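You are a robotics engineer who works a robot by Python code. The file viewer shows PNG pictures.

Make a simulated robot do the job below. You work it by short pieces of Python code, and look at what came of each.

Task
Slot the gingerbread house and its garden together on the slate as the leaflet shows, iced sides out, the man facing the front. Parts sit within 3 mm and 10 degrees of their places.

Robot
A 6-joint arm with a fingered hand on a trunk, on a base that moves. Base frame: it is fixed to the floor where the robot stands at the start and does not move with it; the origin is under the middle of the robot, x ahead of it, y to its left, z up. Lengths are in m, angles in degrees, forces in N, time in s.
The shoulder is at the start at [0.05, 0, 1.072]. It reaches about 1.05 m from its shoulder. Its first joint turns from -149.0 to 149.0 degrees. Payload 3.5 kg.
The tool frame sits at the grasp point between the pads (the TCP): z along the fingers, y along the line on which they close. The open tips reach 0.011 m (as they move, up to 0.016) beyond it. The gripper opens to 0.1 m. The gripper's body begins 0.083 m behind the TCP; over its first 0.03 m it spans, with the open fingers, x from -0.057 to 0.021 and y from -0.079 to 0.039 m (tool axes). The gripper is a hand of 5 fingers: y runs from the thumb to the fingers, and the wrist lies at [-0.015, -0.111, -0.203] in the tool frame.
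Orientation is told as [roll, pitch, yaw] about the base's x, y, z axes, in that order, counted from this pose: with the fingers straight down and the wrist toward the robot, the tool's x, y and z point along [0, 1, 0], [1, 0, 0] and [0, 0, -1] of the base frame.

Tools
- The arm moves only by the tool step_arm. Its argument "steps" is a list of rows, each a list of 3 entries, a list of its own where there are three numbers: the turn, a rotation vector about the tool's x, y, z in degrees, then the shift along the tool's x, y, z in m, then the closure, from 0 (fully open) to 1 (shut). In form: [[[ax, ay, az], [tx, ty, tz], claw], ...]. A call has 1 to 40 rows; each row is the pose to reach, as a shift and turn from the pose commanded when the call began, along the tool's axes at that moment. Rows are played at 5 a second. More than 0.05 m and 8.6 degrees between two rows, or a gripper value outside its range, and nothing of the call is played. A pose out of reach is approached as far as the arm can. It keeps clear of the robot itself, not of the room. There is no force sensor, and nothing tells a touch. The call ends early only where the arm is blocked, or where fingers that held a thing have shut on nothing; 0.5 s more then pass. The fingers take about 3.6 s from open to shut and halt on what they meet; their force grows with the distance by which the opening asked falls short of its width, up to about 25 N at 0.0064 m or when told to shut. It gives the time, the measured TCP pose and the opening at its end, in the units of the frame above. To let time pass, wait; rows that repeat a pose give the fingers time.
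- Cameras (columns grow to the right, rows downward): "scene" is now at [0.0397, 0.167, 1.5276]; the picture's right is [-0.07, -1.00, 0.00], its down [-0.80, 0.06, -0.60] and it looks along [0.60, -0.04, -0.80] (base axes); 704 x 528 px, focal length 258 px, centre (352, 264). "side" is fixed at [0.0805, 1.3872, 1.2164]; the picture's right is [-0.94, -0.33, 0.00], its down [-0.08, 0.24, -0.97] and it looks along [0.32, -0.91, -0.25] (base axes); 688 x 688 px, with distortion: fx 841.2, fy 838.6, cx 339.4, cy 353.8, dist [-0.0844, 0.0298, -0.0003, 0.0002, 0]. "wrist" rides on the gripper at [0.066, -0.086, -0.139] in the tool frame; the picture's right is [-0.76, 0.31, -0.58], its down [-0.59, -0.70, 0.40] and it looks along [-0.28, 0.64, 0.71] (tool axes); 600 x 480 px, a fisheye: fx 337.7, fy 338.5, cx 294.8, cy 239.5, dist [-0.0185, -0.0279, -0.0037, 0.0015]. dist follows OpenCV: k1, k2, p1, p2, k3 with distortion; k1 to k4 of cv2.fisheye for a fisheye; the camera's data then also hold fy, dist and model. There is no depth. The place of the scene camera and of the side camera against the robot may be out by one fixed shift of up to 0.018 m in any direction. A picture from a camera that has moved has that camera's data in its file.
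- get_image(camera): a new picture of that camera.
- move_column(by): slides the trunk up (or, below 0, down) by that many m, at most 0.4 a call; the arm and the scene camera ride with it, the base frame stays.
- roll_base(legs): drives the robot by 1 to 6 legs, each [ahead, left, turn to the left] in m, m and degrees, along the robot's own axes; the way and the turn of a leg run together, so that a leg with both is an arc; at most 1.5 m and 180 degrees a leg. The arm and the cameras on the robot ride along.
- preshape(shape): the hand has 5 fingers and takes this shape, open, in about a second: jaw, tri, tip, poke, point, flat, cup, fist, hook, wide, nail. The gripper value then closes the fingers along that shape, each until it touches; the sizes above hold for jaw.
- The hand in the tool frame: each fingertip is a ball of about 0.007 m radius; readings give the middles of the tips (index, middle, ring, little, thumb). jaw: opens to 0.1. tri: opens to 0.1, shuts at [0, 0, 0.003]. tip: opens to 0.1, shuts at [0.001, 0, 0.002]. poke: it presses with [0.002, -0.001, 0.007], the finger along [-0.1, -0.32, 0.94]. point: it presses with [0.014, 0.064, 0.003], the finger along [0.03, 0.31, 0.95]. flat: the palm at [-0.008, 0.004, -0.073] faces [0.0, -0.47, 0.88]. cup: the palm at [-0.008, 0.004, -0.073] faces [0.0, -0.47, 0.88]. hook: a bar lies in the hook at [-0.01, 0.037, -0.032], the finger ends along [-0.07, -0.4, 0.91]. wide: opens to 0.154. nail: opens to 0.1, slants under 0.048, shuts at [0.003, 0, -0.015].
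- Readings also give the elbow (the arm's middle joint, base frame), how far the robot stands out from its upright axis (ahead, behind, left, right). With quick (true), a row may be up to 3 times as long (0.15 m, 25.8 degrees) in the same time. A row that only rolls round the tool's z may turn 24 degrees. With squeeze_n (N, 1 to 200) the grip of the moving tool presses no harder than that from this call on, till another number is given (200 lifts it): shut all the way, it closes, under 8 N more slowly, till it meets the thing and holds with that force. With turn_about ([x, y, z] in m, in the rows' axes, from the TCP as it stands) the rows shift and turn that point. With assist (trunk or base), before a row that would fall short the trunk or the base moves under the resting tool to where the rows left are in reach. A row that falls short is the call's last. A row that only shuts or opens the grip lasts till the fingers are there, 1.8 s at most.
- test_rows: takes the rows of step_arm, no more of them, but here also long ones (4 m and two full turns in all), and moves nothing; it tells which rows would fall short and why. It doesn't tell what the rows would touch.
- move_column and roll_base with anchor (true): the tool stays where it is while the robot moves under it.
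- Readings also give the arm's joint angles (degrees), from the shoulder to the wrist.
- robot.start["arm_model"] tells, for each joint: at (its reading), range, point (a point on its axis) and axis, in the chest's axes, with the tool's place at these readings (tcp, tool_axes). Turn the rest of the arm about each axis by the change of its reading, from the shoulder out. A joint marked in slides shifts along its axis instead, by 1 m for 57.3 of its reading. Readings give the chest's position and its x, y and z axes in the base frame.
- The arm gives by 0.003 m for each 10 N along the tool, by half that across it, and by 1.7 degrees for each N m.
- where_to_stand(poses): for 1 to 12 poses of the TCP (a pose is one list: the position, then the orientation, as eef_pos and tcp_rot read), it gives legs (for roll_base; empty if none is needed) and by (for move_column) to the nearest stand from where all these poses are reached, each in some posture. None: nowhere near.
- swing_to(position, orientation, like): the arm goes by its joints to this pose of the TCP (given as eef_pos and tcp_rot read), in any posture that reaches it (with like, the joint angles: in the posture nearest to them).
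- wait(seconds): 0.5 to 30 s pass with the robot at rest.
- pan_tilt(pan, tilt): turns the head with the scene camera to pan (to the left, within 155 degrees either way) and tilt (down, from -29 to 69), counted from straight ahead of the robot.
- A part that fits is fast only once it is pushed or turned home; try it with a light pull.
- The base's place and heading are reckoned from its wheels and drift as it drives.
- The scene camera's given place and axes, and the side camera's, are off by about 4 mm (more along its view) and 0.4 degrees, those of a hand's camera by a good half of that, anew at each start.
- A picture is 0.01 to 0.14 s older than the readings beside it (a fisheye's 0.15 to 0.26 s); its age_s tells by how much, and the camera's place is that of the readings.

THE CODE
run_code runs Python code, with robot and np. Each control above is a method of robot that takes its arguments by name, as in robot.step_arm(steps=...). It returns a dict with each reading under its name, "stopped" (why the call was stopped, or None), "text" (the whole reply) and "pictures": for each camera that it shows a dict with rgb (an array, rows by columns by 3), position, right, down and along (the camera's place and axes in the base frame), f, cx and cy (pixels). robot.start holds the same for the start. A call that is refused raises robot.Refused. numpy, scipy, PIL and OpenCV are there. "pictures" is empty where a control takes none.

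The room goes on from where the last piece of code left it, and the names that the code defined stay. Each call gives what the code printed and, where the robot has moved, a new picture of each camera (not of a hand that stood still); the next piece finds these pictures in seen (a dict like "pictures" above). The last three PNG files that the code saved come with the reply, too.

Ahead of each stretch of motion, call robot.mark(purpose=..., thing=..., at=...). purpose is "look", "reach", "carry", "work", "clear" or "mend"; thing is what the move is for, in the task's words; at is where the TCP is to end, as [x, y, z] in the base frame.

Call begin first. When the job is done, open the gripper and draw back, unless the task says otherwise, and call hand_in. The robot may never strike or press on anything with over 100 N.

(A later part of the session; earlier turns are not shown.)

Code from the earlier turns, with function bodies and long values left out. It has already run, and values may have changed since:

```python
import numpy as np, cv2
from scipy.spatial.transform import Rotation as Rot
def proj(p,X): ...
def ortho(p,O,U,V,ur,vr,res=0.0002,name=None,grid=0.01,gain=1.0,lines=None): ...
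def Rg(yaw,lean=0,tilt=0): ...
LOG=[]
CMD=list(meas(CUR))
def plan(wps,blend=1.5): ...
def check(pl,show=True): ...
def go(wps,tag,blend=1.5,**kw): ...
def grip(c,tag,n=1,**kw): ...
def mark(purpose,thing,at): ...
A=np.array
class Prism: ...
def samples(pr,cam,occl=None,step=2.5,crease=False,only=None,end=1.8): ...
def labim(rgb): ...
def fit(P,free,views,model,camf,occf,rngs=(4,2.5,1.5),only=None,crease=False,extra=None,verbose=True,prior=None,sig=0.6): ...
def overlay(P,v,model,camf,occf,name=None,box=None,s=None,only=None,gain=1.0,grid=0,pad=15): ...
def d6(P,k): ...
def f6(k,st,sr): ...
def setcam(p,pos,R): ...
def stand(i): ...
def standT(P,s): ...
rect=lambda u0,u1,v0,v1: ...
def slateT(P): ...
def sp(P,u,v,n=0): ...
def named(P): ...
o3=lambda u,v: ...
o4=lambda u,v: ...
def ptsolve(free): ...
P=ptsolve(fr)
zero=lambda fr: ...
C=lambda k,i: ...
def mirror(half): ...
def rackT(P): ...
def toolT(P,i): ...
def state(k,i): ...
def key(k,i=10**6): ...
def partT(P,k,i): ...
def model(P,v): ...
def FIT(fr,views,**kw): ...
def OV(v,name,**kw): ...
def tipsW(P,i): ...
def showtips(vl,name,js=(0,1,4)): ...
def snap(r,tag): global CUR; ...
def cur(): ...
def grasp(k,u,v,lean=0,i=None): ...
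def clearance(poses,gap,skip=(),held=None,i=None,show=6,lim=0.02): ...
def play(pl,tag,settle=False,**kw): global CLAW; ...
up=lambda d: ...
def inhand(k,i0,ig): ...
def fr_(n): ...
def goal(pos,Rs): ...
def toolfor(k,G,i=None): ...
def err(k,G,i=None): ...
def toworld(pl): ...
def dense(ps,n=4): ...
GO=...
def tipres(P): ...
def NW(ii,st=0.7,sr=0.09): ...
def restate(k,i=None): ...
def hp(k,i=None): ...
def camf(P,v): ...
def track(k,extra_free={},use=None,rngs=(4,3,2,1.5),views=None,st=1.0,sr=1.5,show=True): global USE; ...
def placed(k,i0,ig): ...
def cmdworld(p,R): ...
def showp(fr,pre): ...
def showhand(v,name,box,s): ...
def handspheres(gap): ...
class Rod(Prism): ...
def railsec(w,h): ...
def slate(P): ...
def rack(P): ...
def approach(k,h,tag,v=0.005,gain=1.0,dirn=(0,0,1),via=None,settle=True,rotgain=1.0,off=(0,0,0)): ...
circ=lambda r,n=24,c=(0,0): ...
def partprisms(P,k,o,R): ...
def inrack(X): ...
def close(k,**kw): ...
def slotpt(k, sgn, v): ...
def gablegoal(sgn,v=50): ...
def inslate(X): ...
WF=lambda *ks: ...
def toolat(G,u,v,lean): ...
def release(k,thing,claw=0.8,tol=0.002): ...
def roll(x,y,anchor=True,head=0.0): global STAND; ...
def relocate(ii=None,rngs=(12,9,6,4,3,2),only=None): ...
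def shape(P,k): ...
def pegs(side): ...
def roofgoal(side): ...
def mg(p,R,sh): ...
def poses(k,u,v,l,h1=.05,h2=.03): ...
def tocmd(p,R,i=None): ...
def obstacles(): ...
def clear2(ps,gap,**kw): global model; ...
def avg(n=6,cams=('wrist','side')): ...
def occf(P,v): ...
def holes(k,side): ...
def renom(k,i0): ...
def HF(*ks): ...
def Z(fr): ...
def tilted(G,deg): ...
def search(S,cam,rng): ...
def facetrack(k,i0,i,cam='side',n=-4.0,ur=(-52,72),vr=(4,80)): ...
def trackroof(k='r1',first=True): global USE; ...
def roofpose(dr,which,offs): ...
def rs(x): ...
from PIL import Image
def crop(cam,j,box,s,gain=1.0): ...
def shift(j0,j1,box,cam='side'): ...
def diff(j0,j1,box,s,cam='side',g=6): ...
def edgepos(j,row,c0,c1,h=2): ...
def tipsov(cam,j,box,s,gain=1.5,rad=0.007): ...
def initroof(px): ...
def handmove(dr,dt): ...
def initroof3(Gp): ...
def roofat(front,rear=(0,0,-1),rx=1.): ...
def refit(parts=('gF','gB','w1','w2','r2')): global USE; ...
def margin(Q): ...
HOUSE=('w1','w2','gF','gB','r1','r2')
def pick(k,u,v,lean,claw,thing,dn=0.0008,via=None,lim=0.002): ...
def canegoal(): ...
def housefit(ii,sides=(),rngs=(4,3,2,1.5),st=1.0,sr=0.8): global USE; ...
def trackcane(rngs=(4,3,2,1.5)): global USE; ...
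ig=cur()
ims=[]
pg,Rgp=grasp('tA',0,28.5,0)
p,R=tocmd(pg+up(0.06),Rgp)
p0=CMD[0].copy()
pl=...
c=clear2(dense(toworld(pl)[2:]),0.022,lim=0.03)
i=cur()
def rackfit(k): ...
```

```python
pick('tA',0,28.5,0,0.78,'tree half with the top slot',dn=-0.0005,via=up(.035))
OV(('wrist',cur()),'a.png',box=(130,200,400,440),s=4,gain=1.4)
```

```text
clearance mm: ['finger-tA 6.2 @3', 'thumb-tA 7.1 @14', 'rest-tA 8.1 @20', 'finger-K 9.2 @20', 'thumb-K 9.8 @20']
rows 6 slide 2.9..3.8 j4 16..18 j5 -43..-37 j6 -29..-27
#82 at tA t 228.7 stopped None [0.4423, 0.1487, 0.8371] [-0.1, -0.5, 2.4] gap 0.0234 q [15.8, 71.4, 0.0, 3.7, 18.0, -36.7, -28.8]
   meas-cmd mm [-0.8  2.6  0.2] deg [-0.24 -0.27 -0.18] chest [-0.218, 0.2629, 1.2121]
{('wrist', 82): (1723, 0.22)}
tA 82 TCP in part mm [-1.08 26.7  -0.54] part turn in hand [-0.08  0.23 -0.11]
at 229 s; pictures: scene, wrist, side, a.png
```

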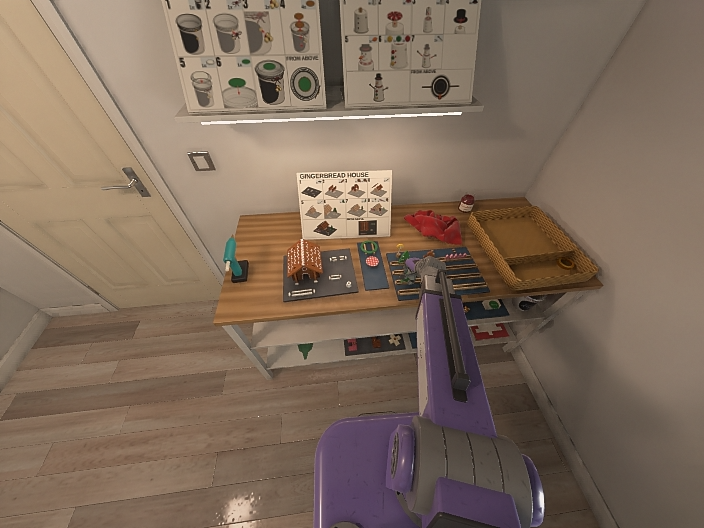

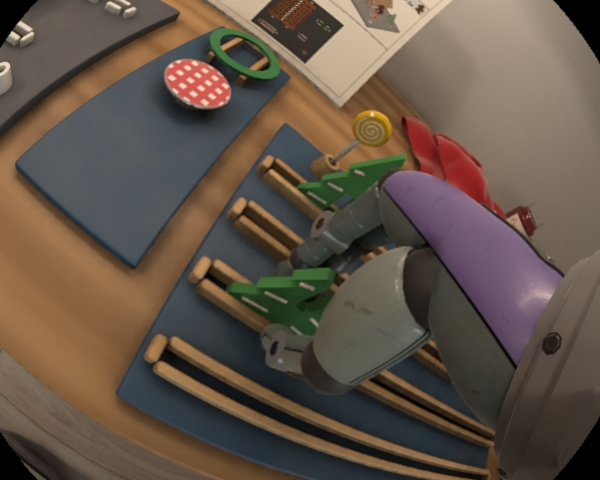

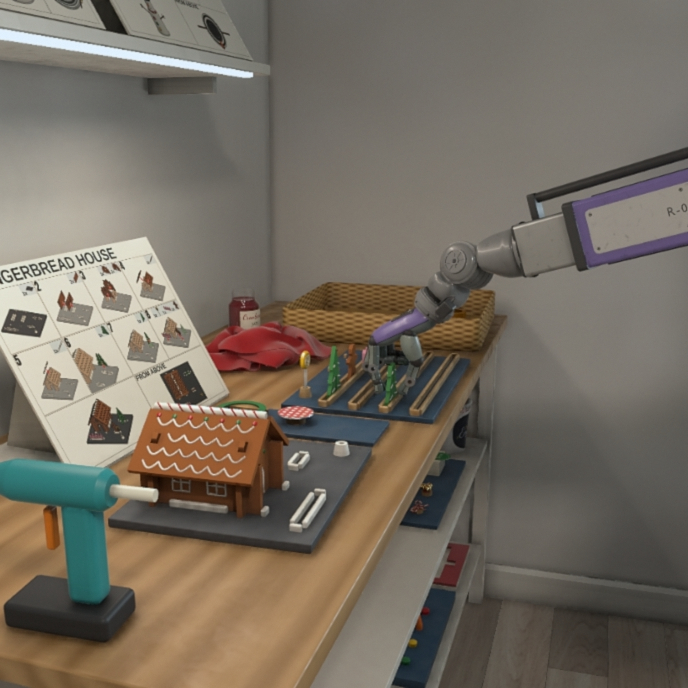

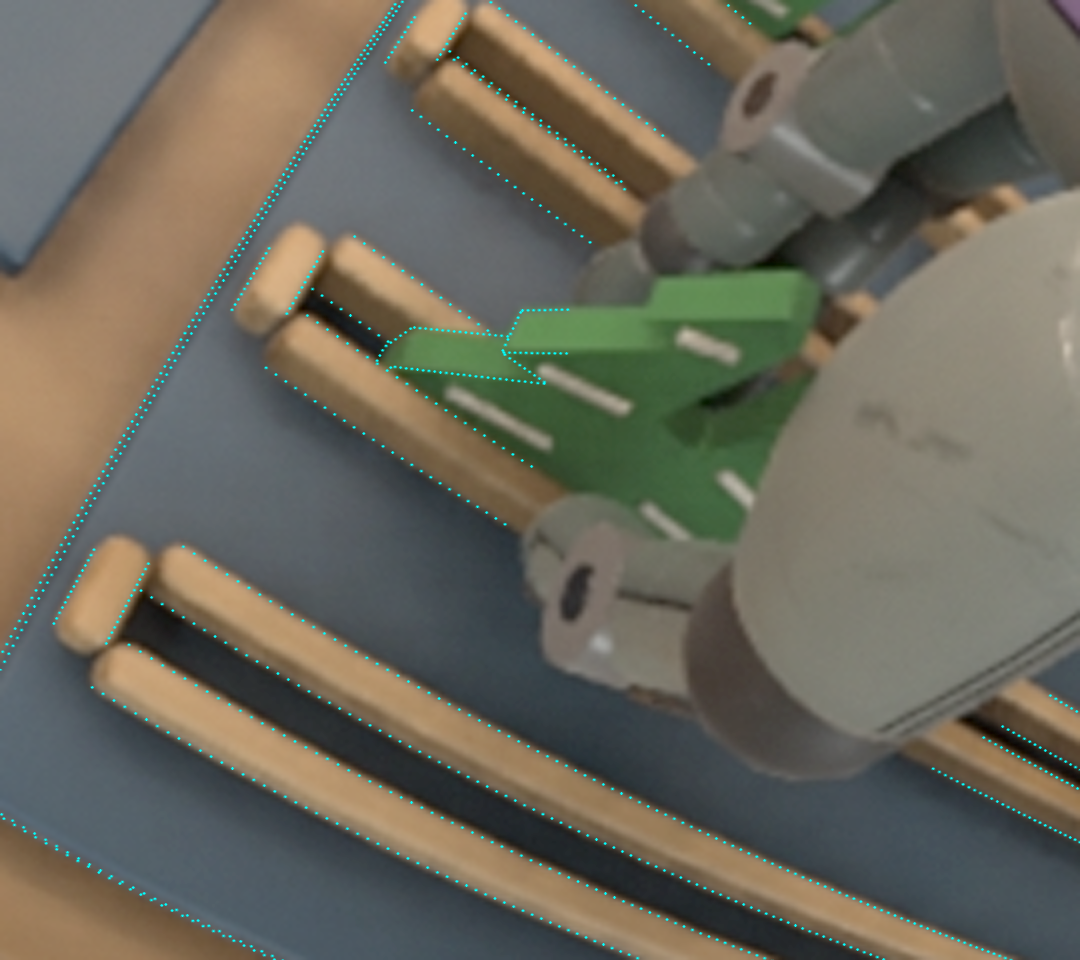

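```python
close('tA',squeeze_n=12,settle=True);assert 0.002<CUR['finger_gap']<0.011
def carry(k,thing,mid,lift=0.06,h=0.018,lim=0.006,off=(0,0,0)):
    G=GO[k]();pw,Rw=toolfor(k,G);p,R=tocmd(pw,Rw);mark('carry',thing,pw);p0=CMD[0].copy()
    pl=plan([(p0+up(.015),None,0.007),(p0+up(lift),None,0.025)]+mid+[(p+up(h+.03)+A(off),R,0.04),(p+up(h),R,0.015)],1.8);assert check(pl)
    c=clear2(dense(toworld(pl)[3:]),0.007,held=k,lim=0.03);clear2([(pw,Rw)],0.007,skip=(k,))
    assert min(v[0] for v in c.values())>lim
    play(pl,k+' over place',settle=True);avg()
carry('tA','tree half with the top slot',[],lift=0.05)
track('tA',{});OV(('wrist',cur()),'a.png',box=(130,200,400,440),s=4,gain=1.4)
```

```text
rows 1 slide 3.8..3.8 j4 18..18 j5 -37..-37 j6 -29..-29
#83 grip tA t 232.4 stopped None [0.4425, 0.149, 0.8372] [-0.1, -0.3, 2.5] gap 0.0053 q [15.8, 71.4, 0.0, 3.7, 18.1, -36.7, -29.0]
   meas-cmd mm [-0.6  2.9  0.3] deg [-0.25 -0.07 -0.08] chest [-0.218, 0.263, 1.2121]
   tips [[0.0071, 0.0085, 0.0036], [-0.009, 0.008, 0.0041], [-0.0231, -0.0195, -0.0527], [-0.0319, -0.0178, -0.0616], [0.0002, -0.0089, 0.0025]]
{('wrist', 83): (1738, 0.22)}
{('wrist', 83): (84, 0.13)}
tA@83.x=-0.07(0.22)  tA@83.y=0.61(0.55)  tA@83.z=-0.56(0.36)  tA@83.rx=-0.16(0.43)  tA@83.ry=-1.03(0.48)  tA@83.rz=-0.57(0.41)
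tA 83 TCP in part mm [-1.63 26.26 -0.12] part turn in hand [-0.25 -0.91 -0.66]
rows 16 slide 3.2..11.1 j4 -6..18 j5 -42..-37 j6 -29..9
clearance mm: ['part-S 9.7 @48', 'part-K 23.0 @0', 'finger-S 24.8 @48', 'thumb-S 25.2 @48', 'part-mat 28.0 @28', 'part-table 29.0 @48']
clearance mm: ['finger-S 7.2 @0', 'thumb-S 8.2 @0']
rows 16 slide 3.2..11.1 j4 -6..18 j5 -42..-37 j6 -29..9
#84 tA over place t 237.2 stopped None [0.5801, 0.4289, 0.8573] [-0.2, 0.0, 6.5] gap 0.0038 q [-11.6, 76.9, 0.0, 11.0, -5.4, -40.1, 8.5]
   meas-cmd mm [-1.9  1.7  1. ] deg [ 0.19  0.13 -0.1 ] chest [-0.2177, 0.2637, 1.2126]
{('wrist', 84): (875, 0.28), ('side', 84): (907, 0.34)}
   sd [0.17 0.36 0.24 0.31 0.49 0.34] nw [-1.34  1.01 -0.45 -0.01 -0.19  0.03]
tA 84 TCP in part mm [-1.11 26.69  0.27] part turn in hand [-1.23 -8.9   0.29]
tA off (along,up,normal) mm [ 0.61 18.79 -0.28] deg [-1.   -8.    0.59]
at 237 s; pictures: scene, wrist, side, b.png, a.png
```

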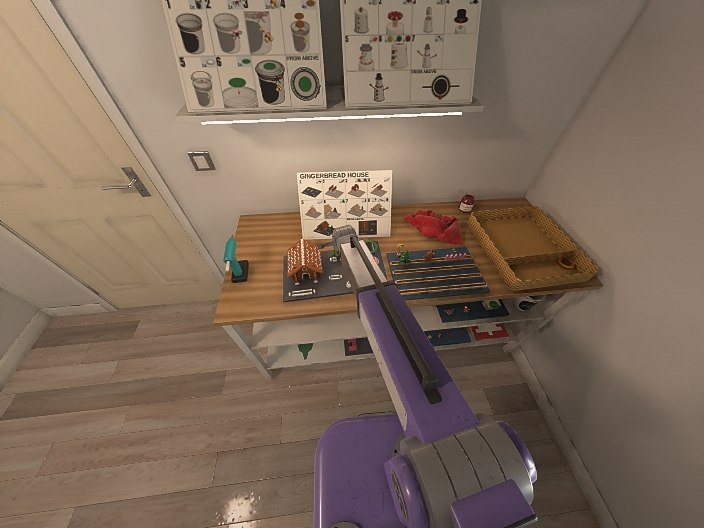

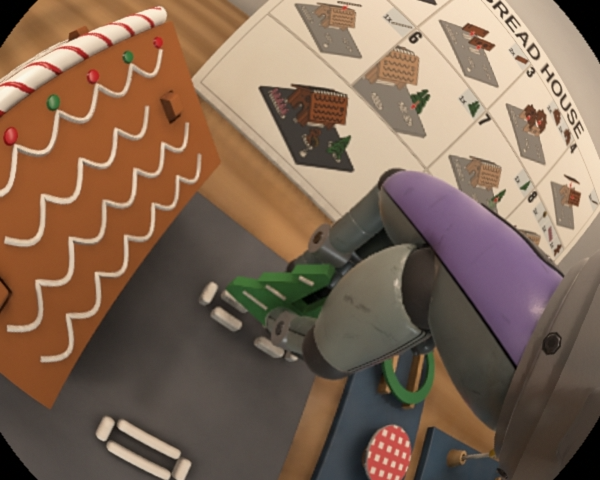

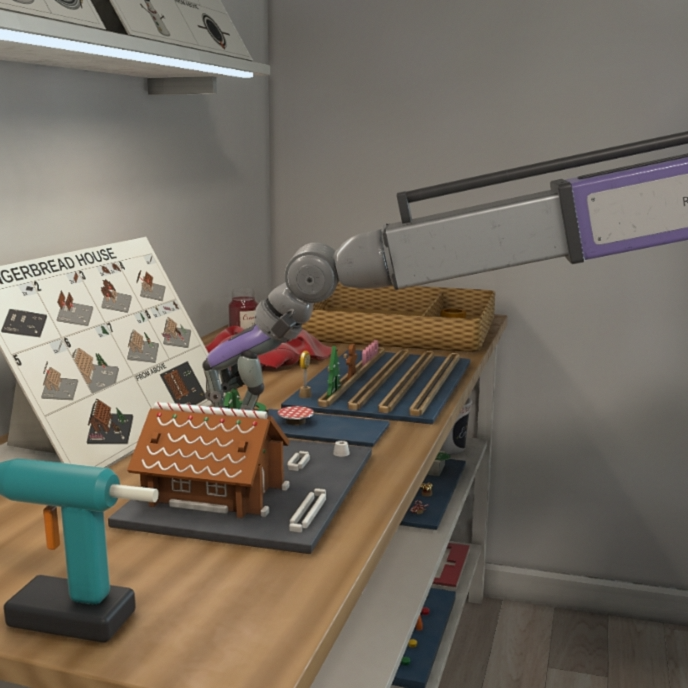

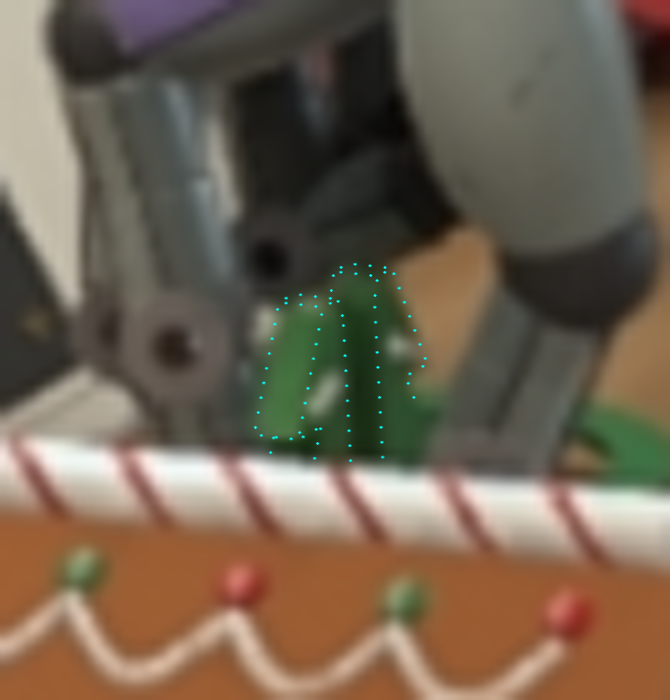

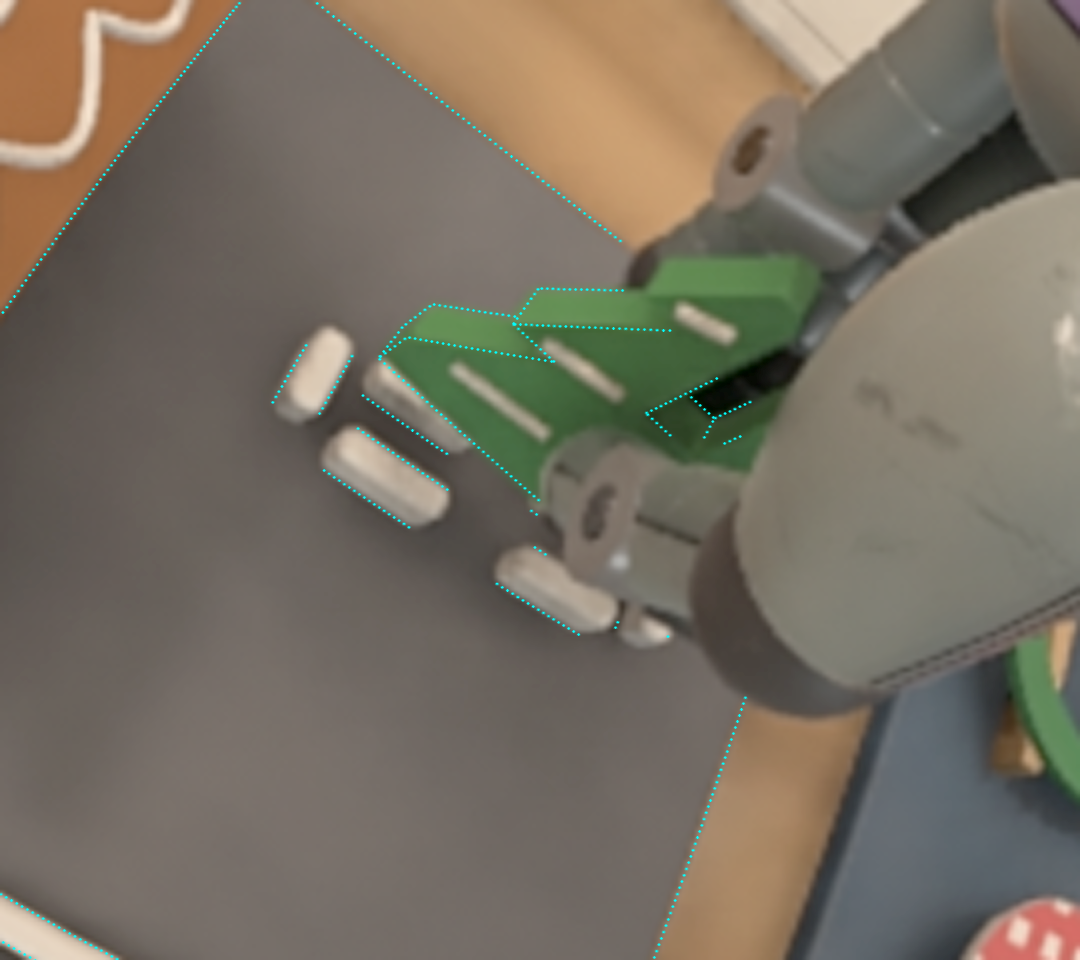

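```python
_occf0=occf
HT=np.zeros((480,600),np.uint8);cv2.fillPoly(HT,[A([(261,318),(270,305),(287,303),(300,311),(316,314),(330,285),(358,260),(385,245),(376,180),(400,165),(600,250),(600,480),(495,480),(430,360),(385,372),(345,383),(315,382),(300,362),(268,350)],np.int32)],255)
HTo=HT.copy();cv2.fillPoly(HTo,[A([(257,335),(265,320),(300,320),(400,380),(340,398),(310,395),(297,378),(262,368)],np.int32)],255)
def occf(P,v):
    f=_occf0(P,v)
    if v[0]!='wrist': return f
    o,R=toolT(P,v[1]);M=HT if LOG[v[1]]['finger_gap']<0.011 else HTo
    def g(X,uv):
        L=(X-o)@R;near=(np.abs(L[:,1])<0.011)&(np.abs(L[:,0])<0.05)&(L[:,2]<0.03)
        return np.where(near,M[np.round(uv[:,1]).astype(int),np.round(uv[:,0]).astype(int)]>0,f(X,uv))
    return g
track('tA',{},sr=8,rngs=(3,2,1.5));OV(('wrist',cur()),'c.png',box=(130,200,400,440),s=4,gain=1.4)
approach('tA',0.0115,'tA aligned');avg();track('tA',{},sr=3);OV(('wrist',cur()),'a.png',box=(170,230,370,400),s=6,gain=1.4)
```

```text
{('wrist', 84): (928, 0.28), ('side', 84): (906, 0.34)}
   sd [0.15 0.32 0.2  0.2  0.38 0.2 ] nw [-1.27  1.03 -0.43 -0.02 -0.17  0.04]
tA 84 TCP in part mm [-1.03 27.21  0.05] part turn in hand [ -0.69 -10.28   0.81]
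tA off (along,up,normal) mm [ 0.76 18.29 -0.3 ] deg [-0.48 -9.37  1.11]
rows 3 slide 11.0..11.1 j4 -3..6 j5 -39..-39 j6 -9..5
#85 tA aligned t 238.7 stopped None [0.5811, 0.4281, 0.8507] [0.3, -0.8, 15.7] gap 0.004 q [-9.8, 76.2, 0.0, 11.1, 5.9, -38.8, -8.6]
   meas-cmd mm [-0.2  0.7  1.1] deg [-0.32 -0.22 -0.27] chest [-0.2177, 0.2637, 1.2126]
{('wrist', 85): (792, 0.25), ('side', 85): (896, 0.35)}
   sd [0.14 0.3  0.2  0.21 0.4  0.18] nw [ 0.37  1.1   0.68 -0.07  0.01 -0.08]
tA 85 TCP in part mm [-2.04 27.05  0.06] part turn in hand [ -1.02 -10.18   2.43]
tA off (along,up,normal) mm [ 2.4  11.55 -0.08] deg [-0.18 -0.06  2.05]
at 239 s; pictures: scene, wrist, side, c.png, b.png, a.png
```

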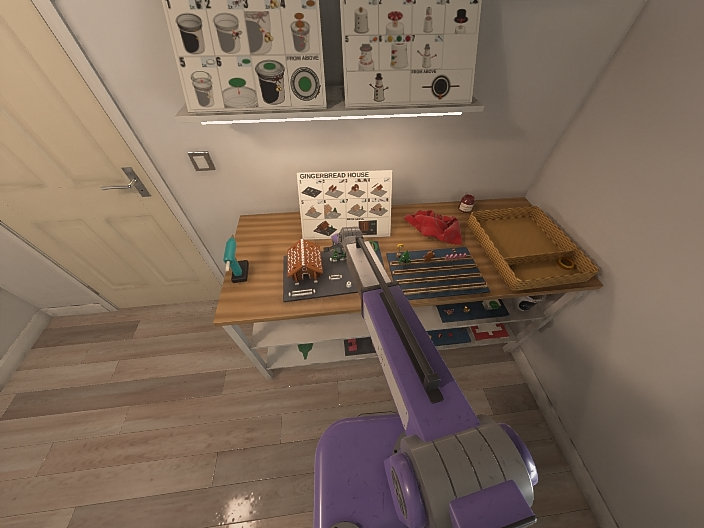

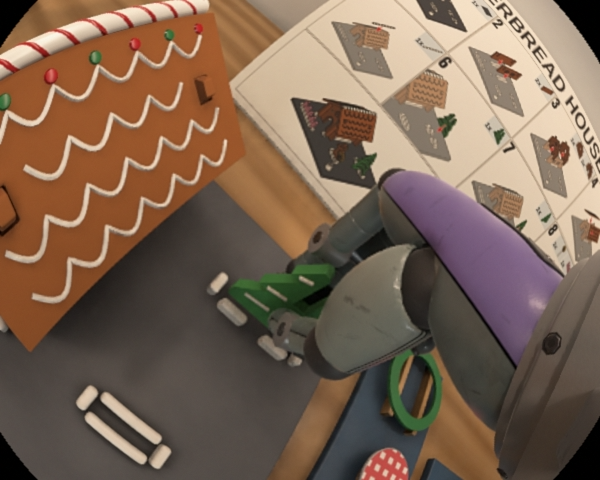

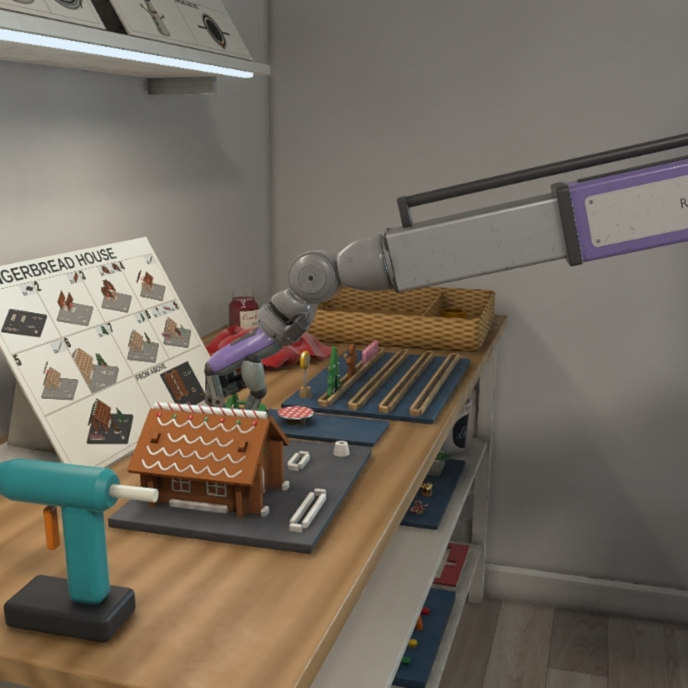

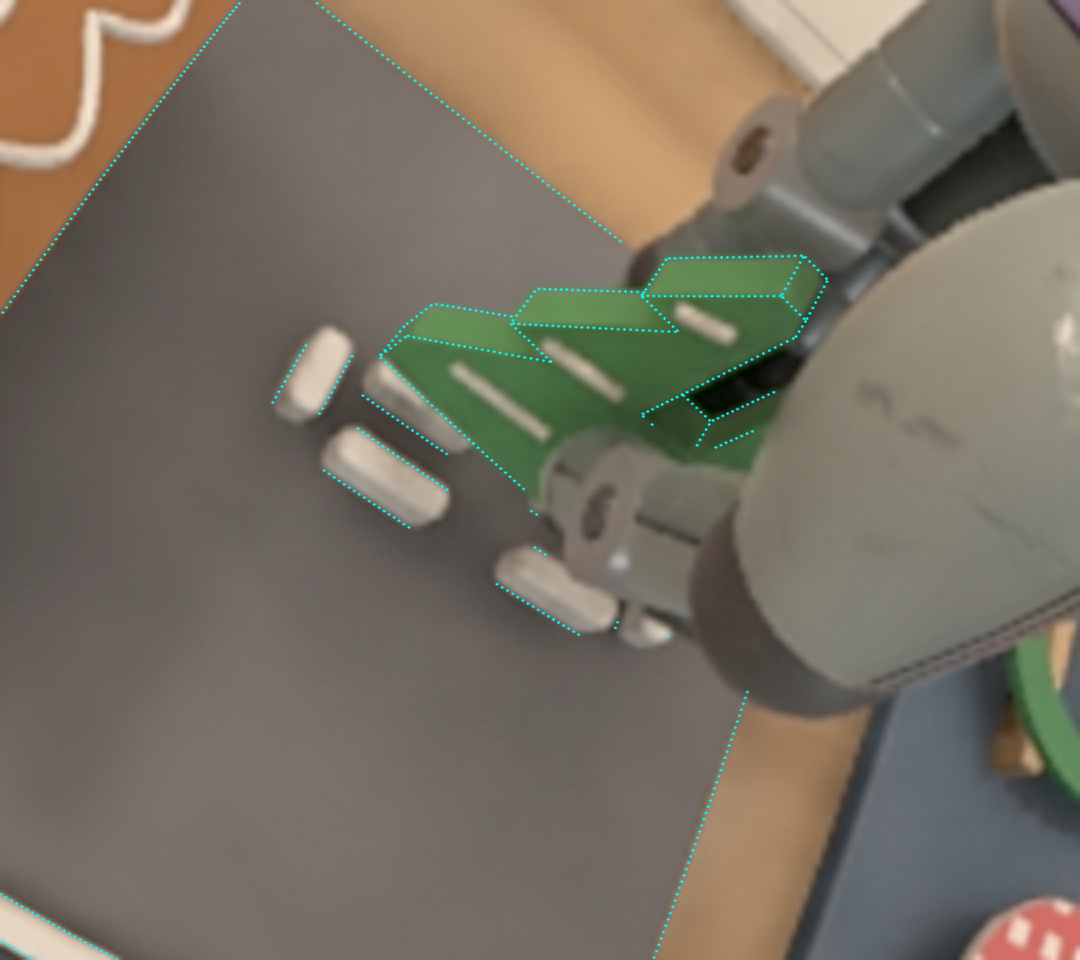

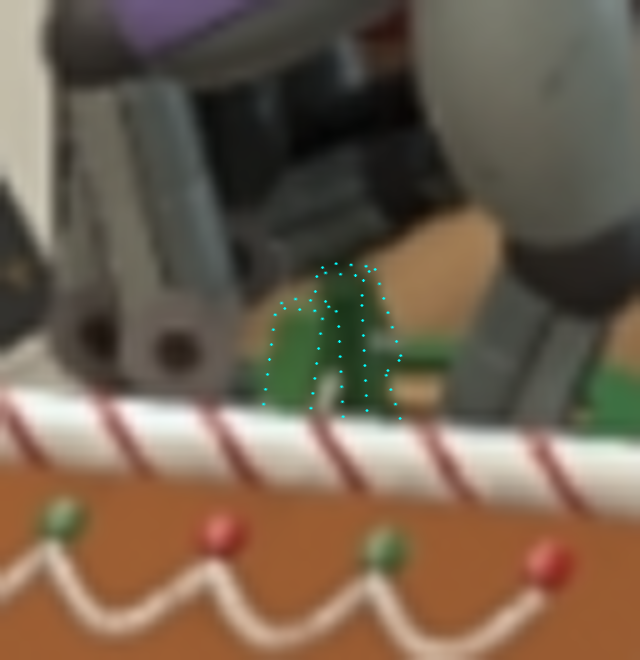

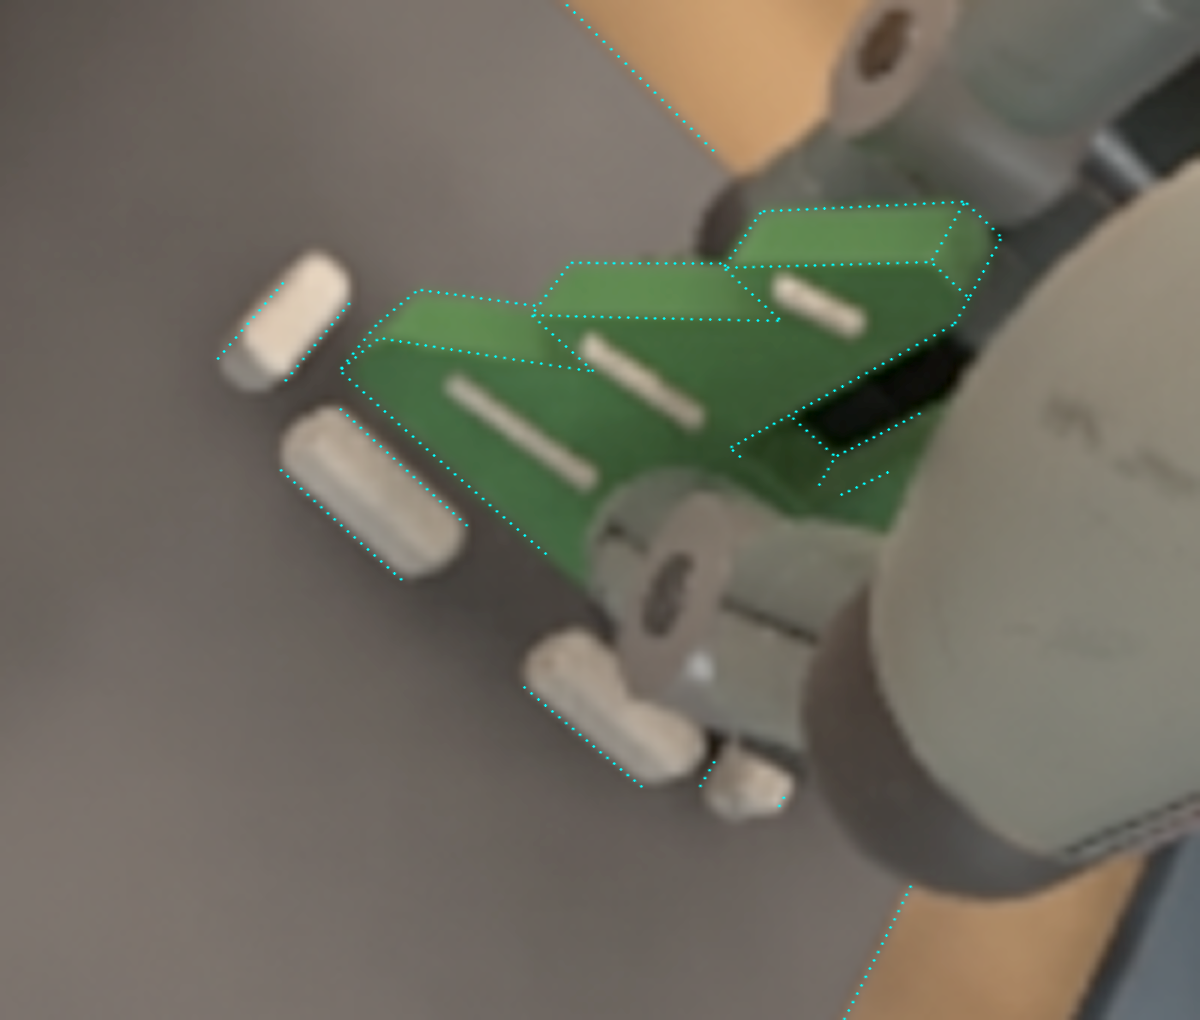

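```python
approach('tA',0.0095,'tA at rails',v=0.003,gain=0.9);avg();track('tA',{},sr=3);OV(('wrist',cur()),'a.png',box=(170,230,370,400),s=6,gain=1.4)
```

```text
rows 2 slide 11.1..11.1 j4 8..10 j5 -39..-38 j6 -11..-10
#86 tA at rails t 240.1 stopped None [0.5806, 0.4287, 0.8482] [2.6, -1.4, 15.6] gap 0.0081 q [-9.2, 75.8, 0.0, 11.1, 9.5, -38.2, -10.7]
   meas-cmd mm [-0.4  0.1  0.6] deg [ 0.   -0.19 -0.39] chest [-0.2177, 0.2636, 1.2126]
{('wrist', 86): (812, 0.26), ('side', 86): (892, 0.34)}
   sd [0.17 0.32 0.22 0.21 0.4  0.21] nw [-0.01 -0.65 -0.34 -0.12 -0.06 -0.04]
tA 86 TCP in part mm [-2.38 26.66  0.22] part turn in hand [ -0.28 -11.88   0.5 ]
tA off (along,up,normal) mm [-0.32  9.53 -0.01] deg [ 0.62 -1.75 -2.19]
at 240 s; pictures: scene, wrist, side, b.png, a.png
```

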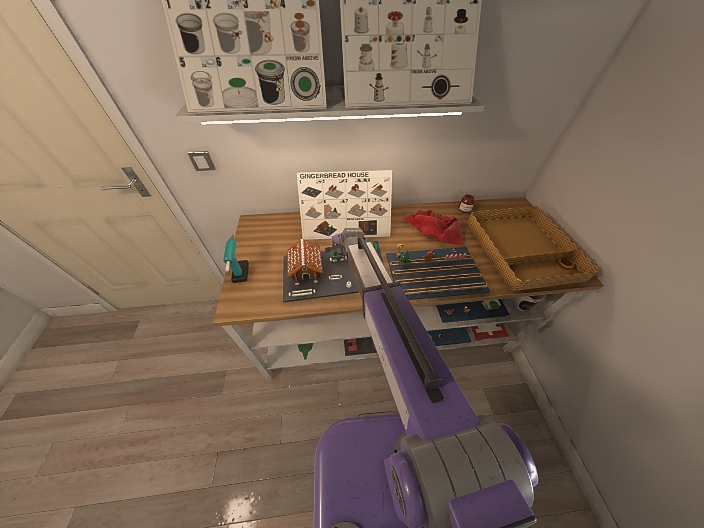

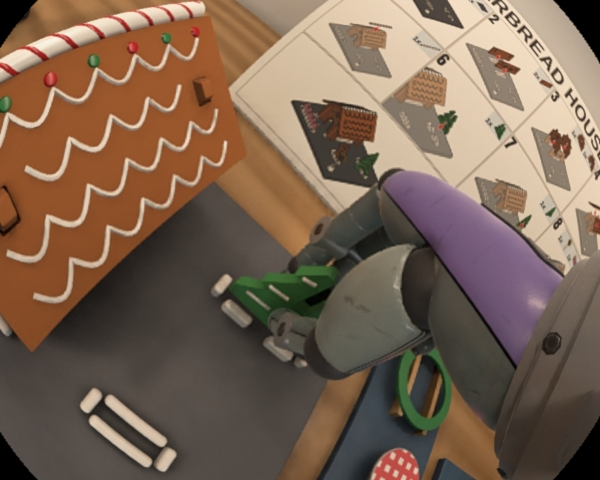

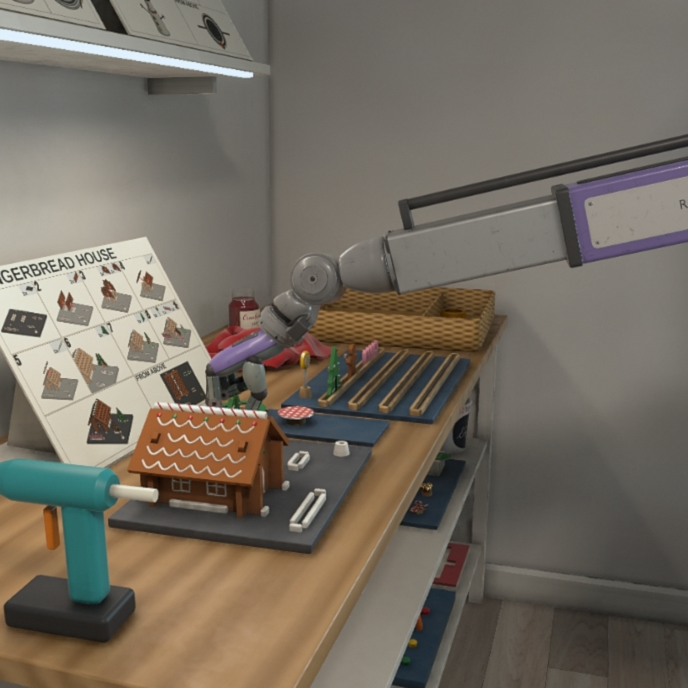

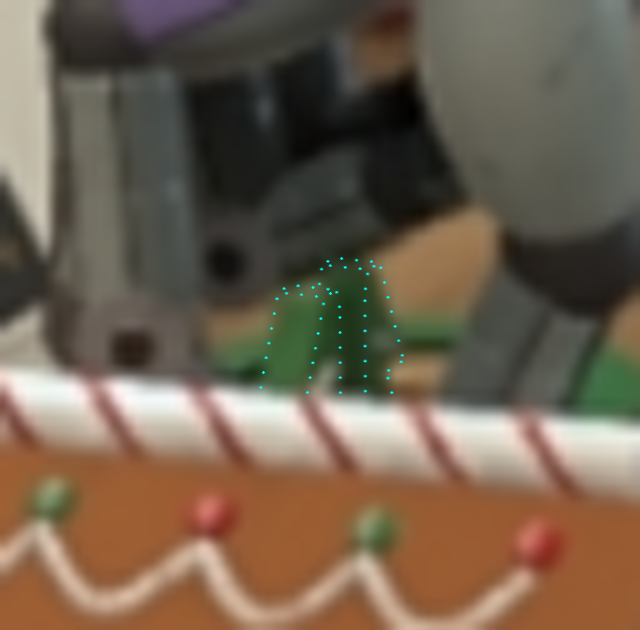

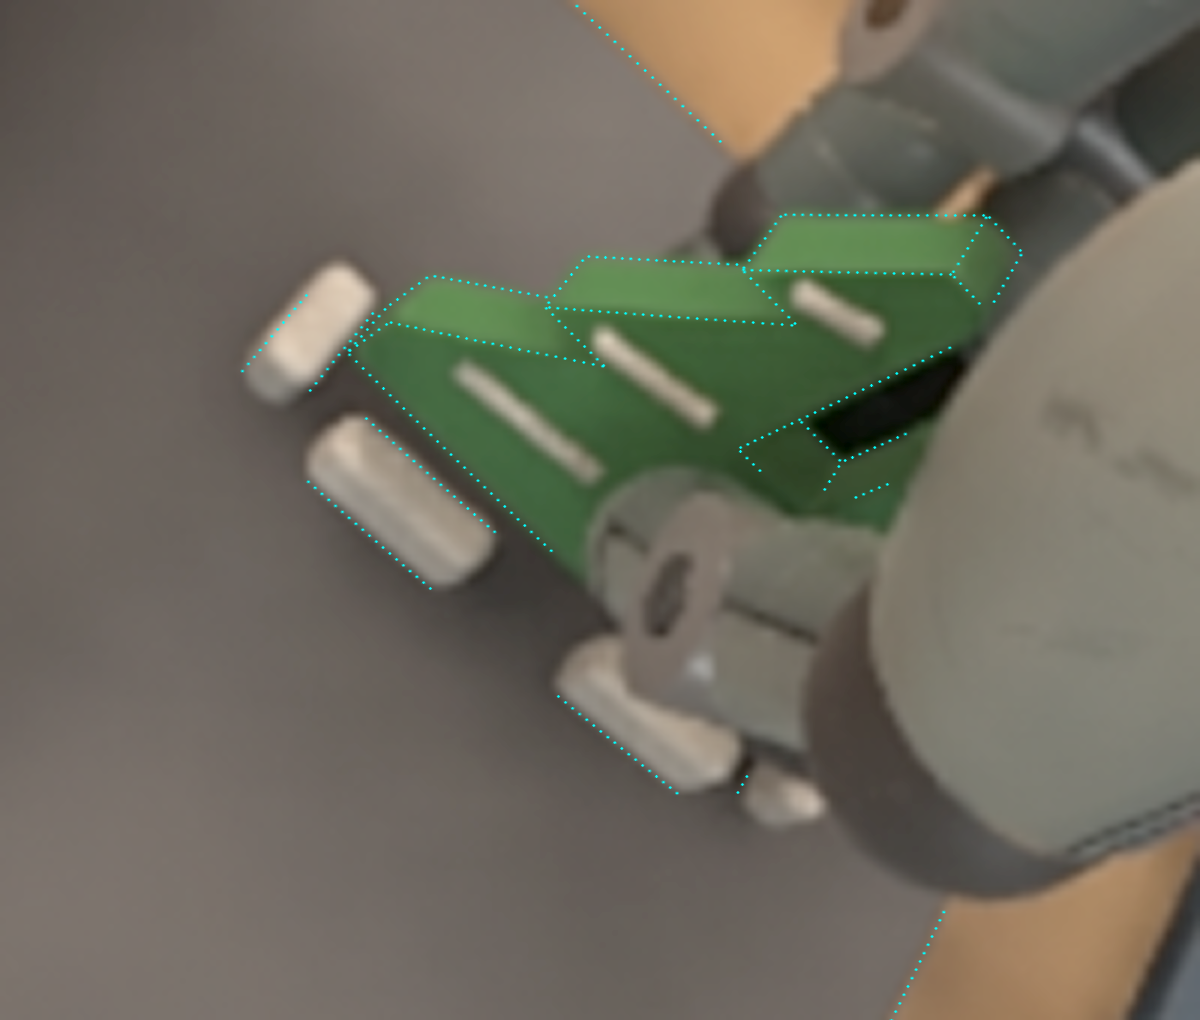

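```python
approach('tA',0.0,'tA in',v=0.003,gain=0.7,via=0.008,rotgain=0.7);avg();track('tA',{},sr=3);OV(('wrist',cur()),'a.png',box=(170,230,370,400),s=6,gain=1.4);print(CUR['fingertips'])
```

```text
rows 5 slide 11.2..11.4 j4 8..9 j5 -39..-38 j6 -12..-11
#87 tA in t 241.9 stopped None [0.5814, 0.4283, 0.84] [1.2, -0.7, 17.1] gap 0.0071 q [-9.4, 75.4, 0.0, 11.3, 8.7, -38.2, -11.8]
   meas-cmd mm [ 0.3 -0.8  2. ] deg [ 0.03 -0.19 -0.14] chest [-0.2181, 0.2633, 1.2126]
{('wrist', 87): (700, 0.26), ('side', 87): (884, 0.36)}
   sd [0.21 0.37 0.27 0.27 0.47 0.28] nw [ 0.45  0.43 -0.2  -0.05 -0.06 -0.02]
tA 87 TCP in part mm [-2.64 26.14 -0.28] part turn in hand [  1.47 -10.65  -4.35]
tA off (along,up,normal) mm [-1.2   2.84 -0.56] deg [ 1.7   0.74 -5.73]
[[0.0078, 0.0098, 0.0019], [-0.0066, 0.0059, 0.0042], [-0.0237, -0.0196, -0.0555], [-0.0319, -0.0168, -0.0639], [-0.0017, -0.0088, 0.003]]
at 242 s; pictures: scene, wrist, side, b.png, a.png
```

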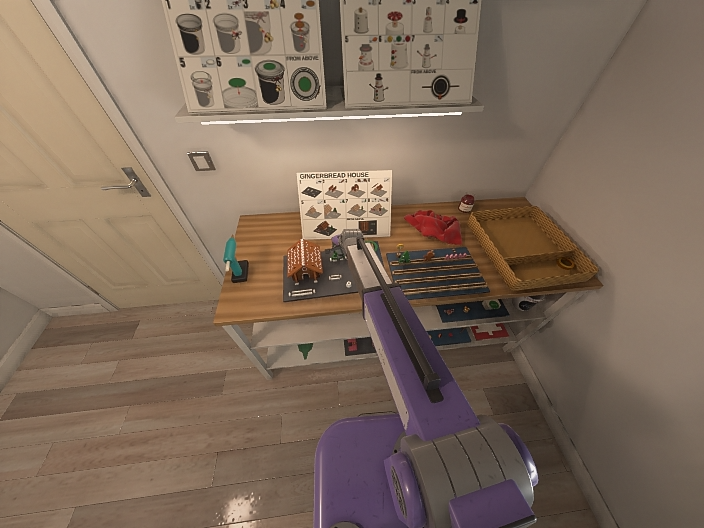

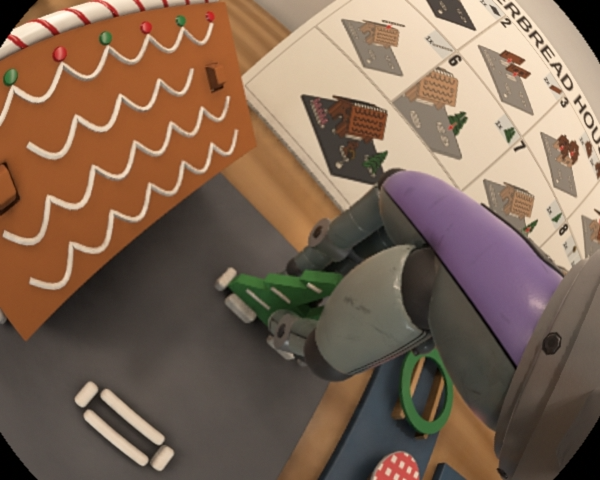

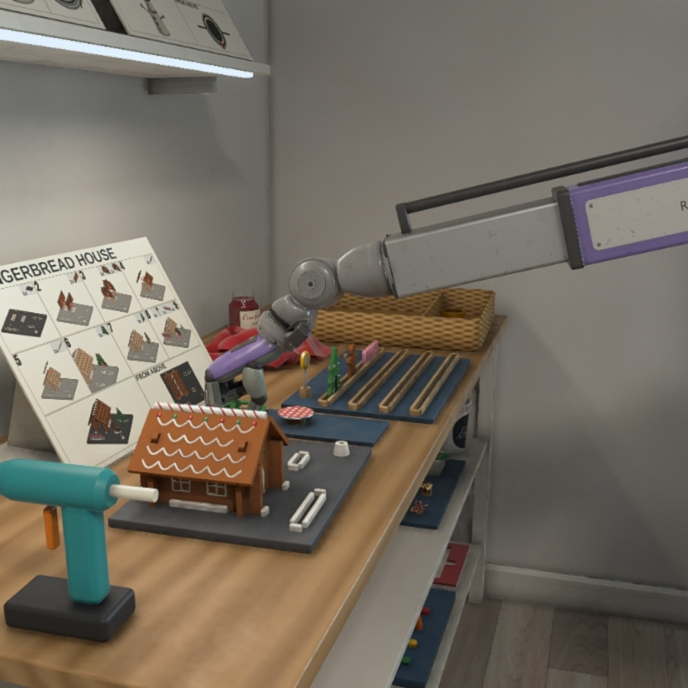

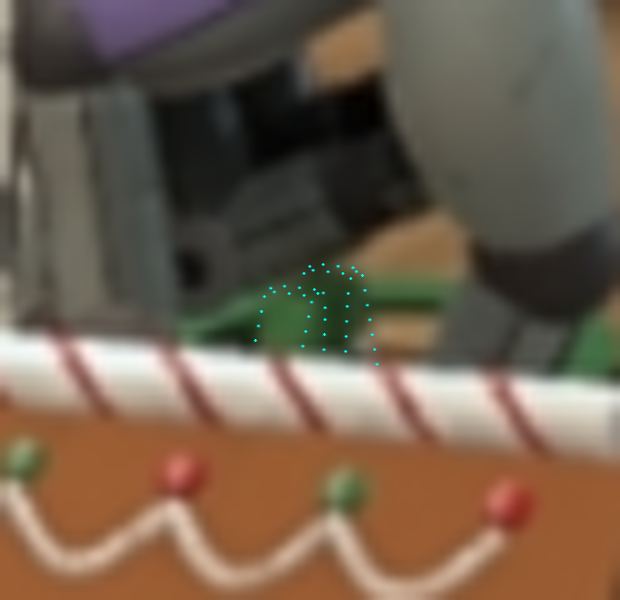

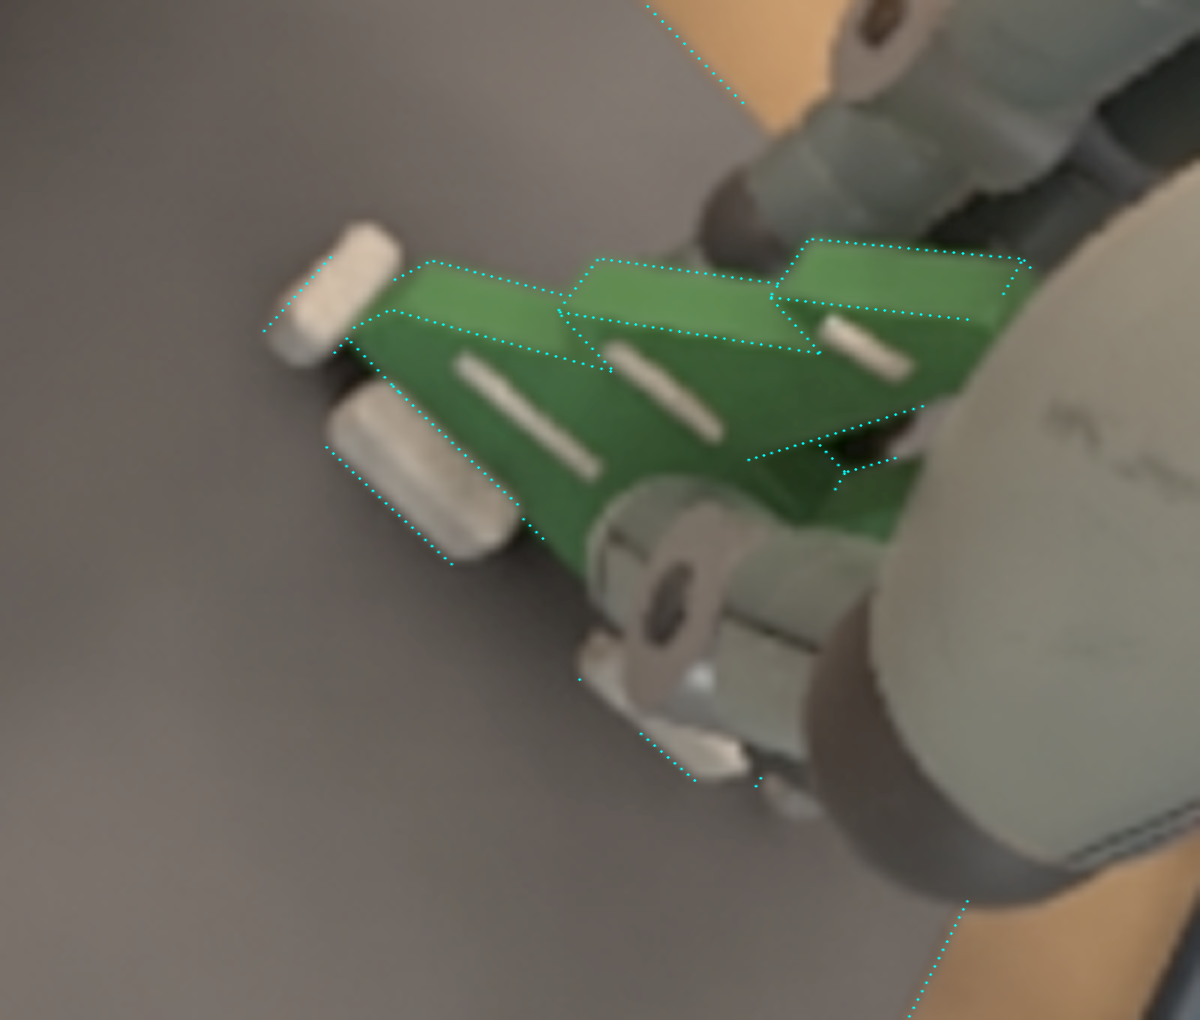

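```python
G=GO['tA']();o,R=partT(P,'tA',cur());Rm=Rot.from_rotvec(0.6*Rot.from_matrix(G[1]@R.T).as_rotvec()).as_matrix()@R
p1,R1=tocmd(*toolfor('tA',(G[0]+G[1]@A([0.0002,0.005,0]),Rm)));p2,R2=tocmd(*toolfor('tA',(G[0]+G[1]@A([0.0002,0.0007,0]),G[1])))
go([(CMD[0]+up(.0015),None,0.002),(p1,R1,0.002,None,2),(p2,R2,0.002,None,2)],'tA seated',blend=1.0,settle=True)
avg();track('tA',{},sr=3);OV(('wrist',cur()),'a.png',box=(170,230,370,400),s=6,gain=1.4);print(CUR['fingertips'])
```

```text
rows 6 slide 11.4..11.8 j4 -1..8 j5 -41..-38 j6 -12..-5
#88 tA seated t 243.9 stopped None [0.581, 0.4302, 0.8393] [-3.9, 2.1, 16.4] gap 0.0079 q [-11.2, 76.0, 0.0, 11.7, -0.9, -40.8, -5.4]
   meas-cmd mm [-0.2 -0.1  3.5] deg [ 0.21 -0.1  -0.07] chest [-0.2189, 0.2635, 1.2132]
{('wrist', 88): (637, 0.23), ('side', 88): (881, 0.36)}
   sd [0.27 0.41 0.28 0.28 0.55 0.35] nw [ 0.43  1.29  0.22 -0.12 -0.1  -0.19]
tA 88 TCP in part mm [-3.37 25.48 -0.5 ] part turn in hand [  2.96 -10.42  -9.41]
tA off (along,up,normal) mm [-0.44  2.2  -0.66] deg [ 0.96  0.16 -5.16]
[[0.0088, 0.0085, 0.0018], [-0.0085, 0.0058, 0.0043], [-0.0237, -0.0196, -0.0555], [-0.0319, -0.0168, -0.0639], [0.0004, -0.01, 0.0015]]
at 244 s; pictures: scene, wrist, side, b.png, a.png
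```

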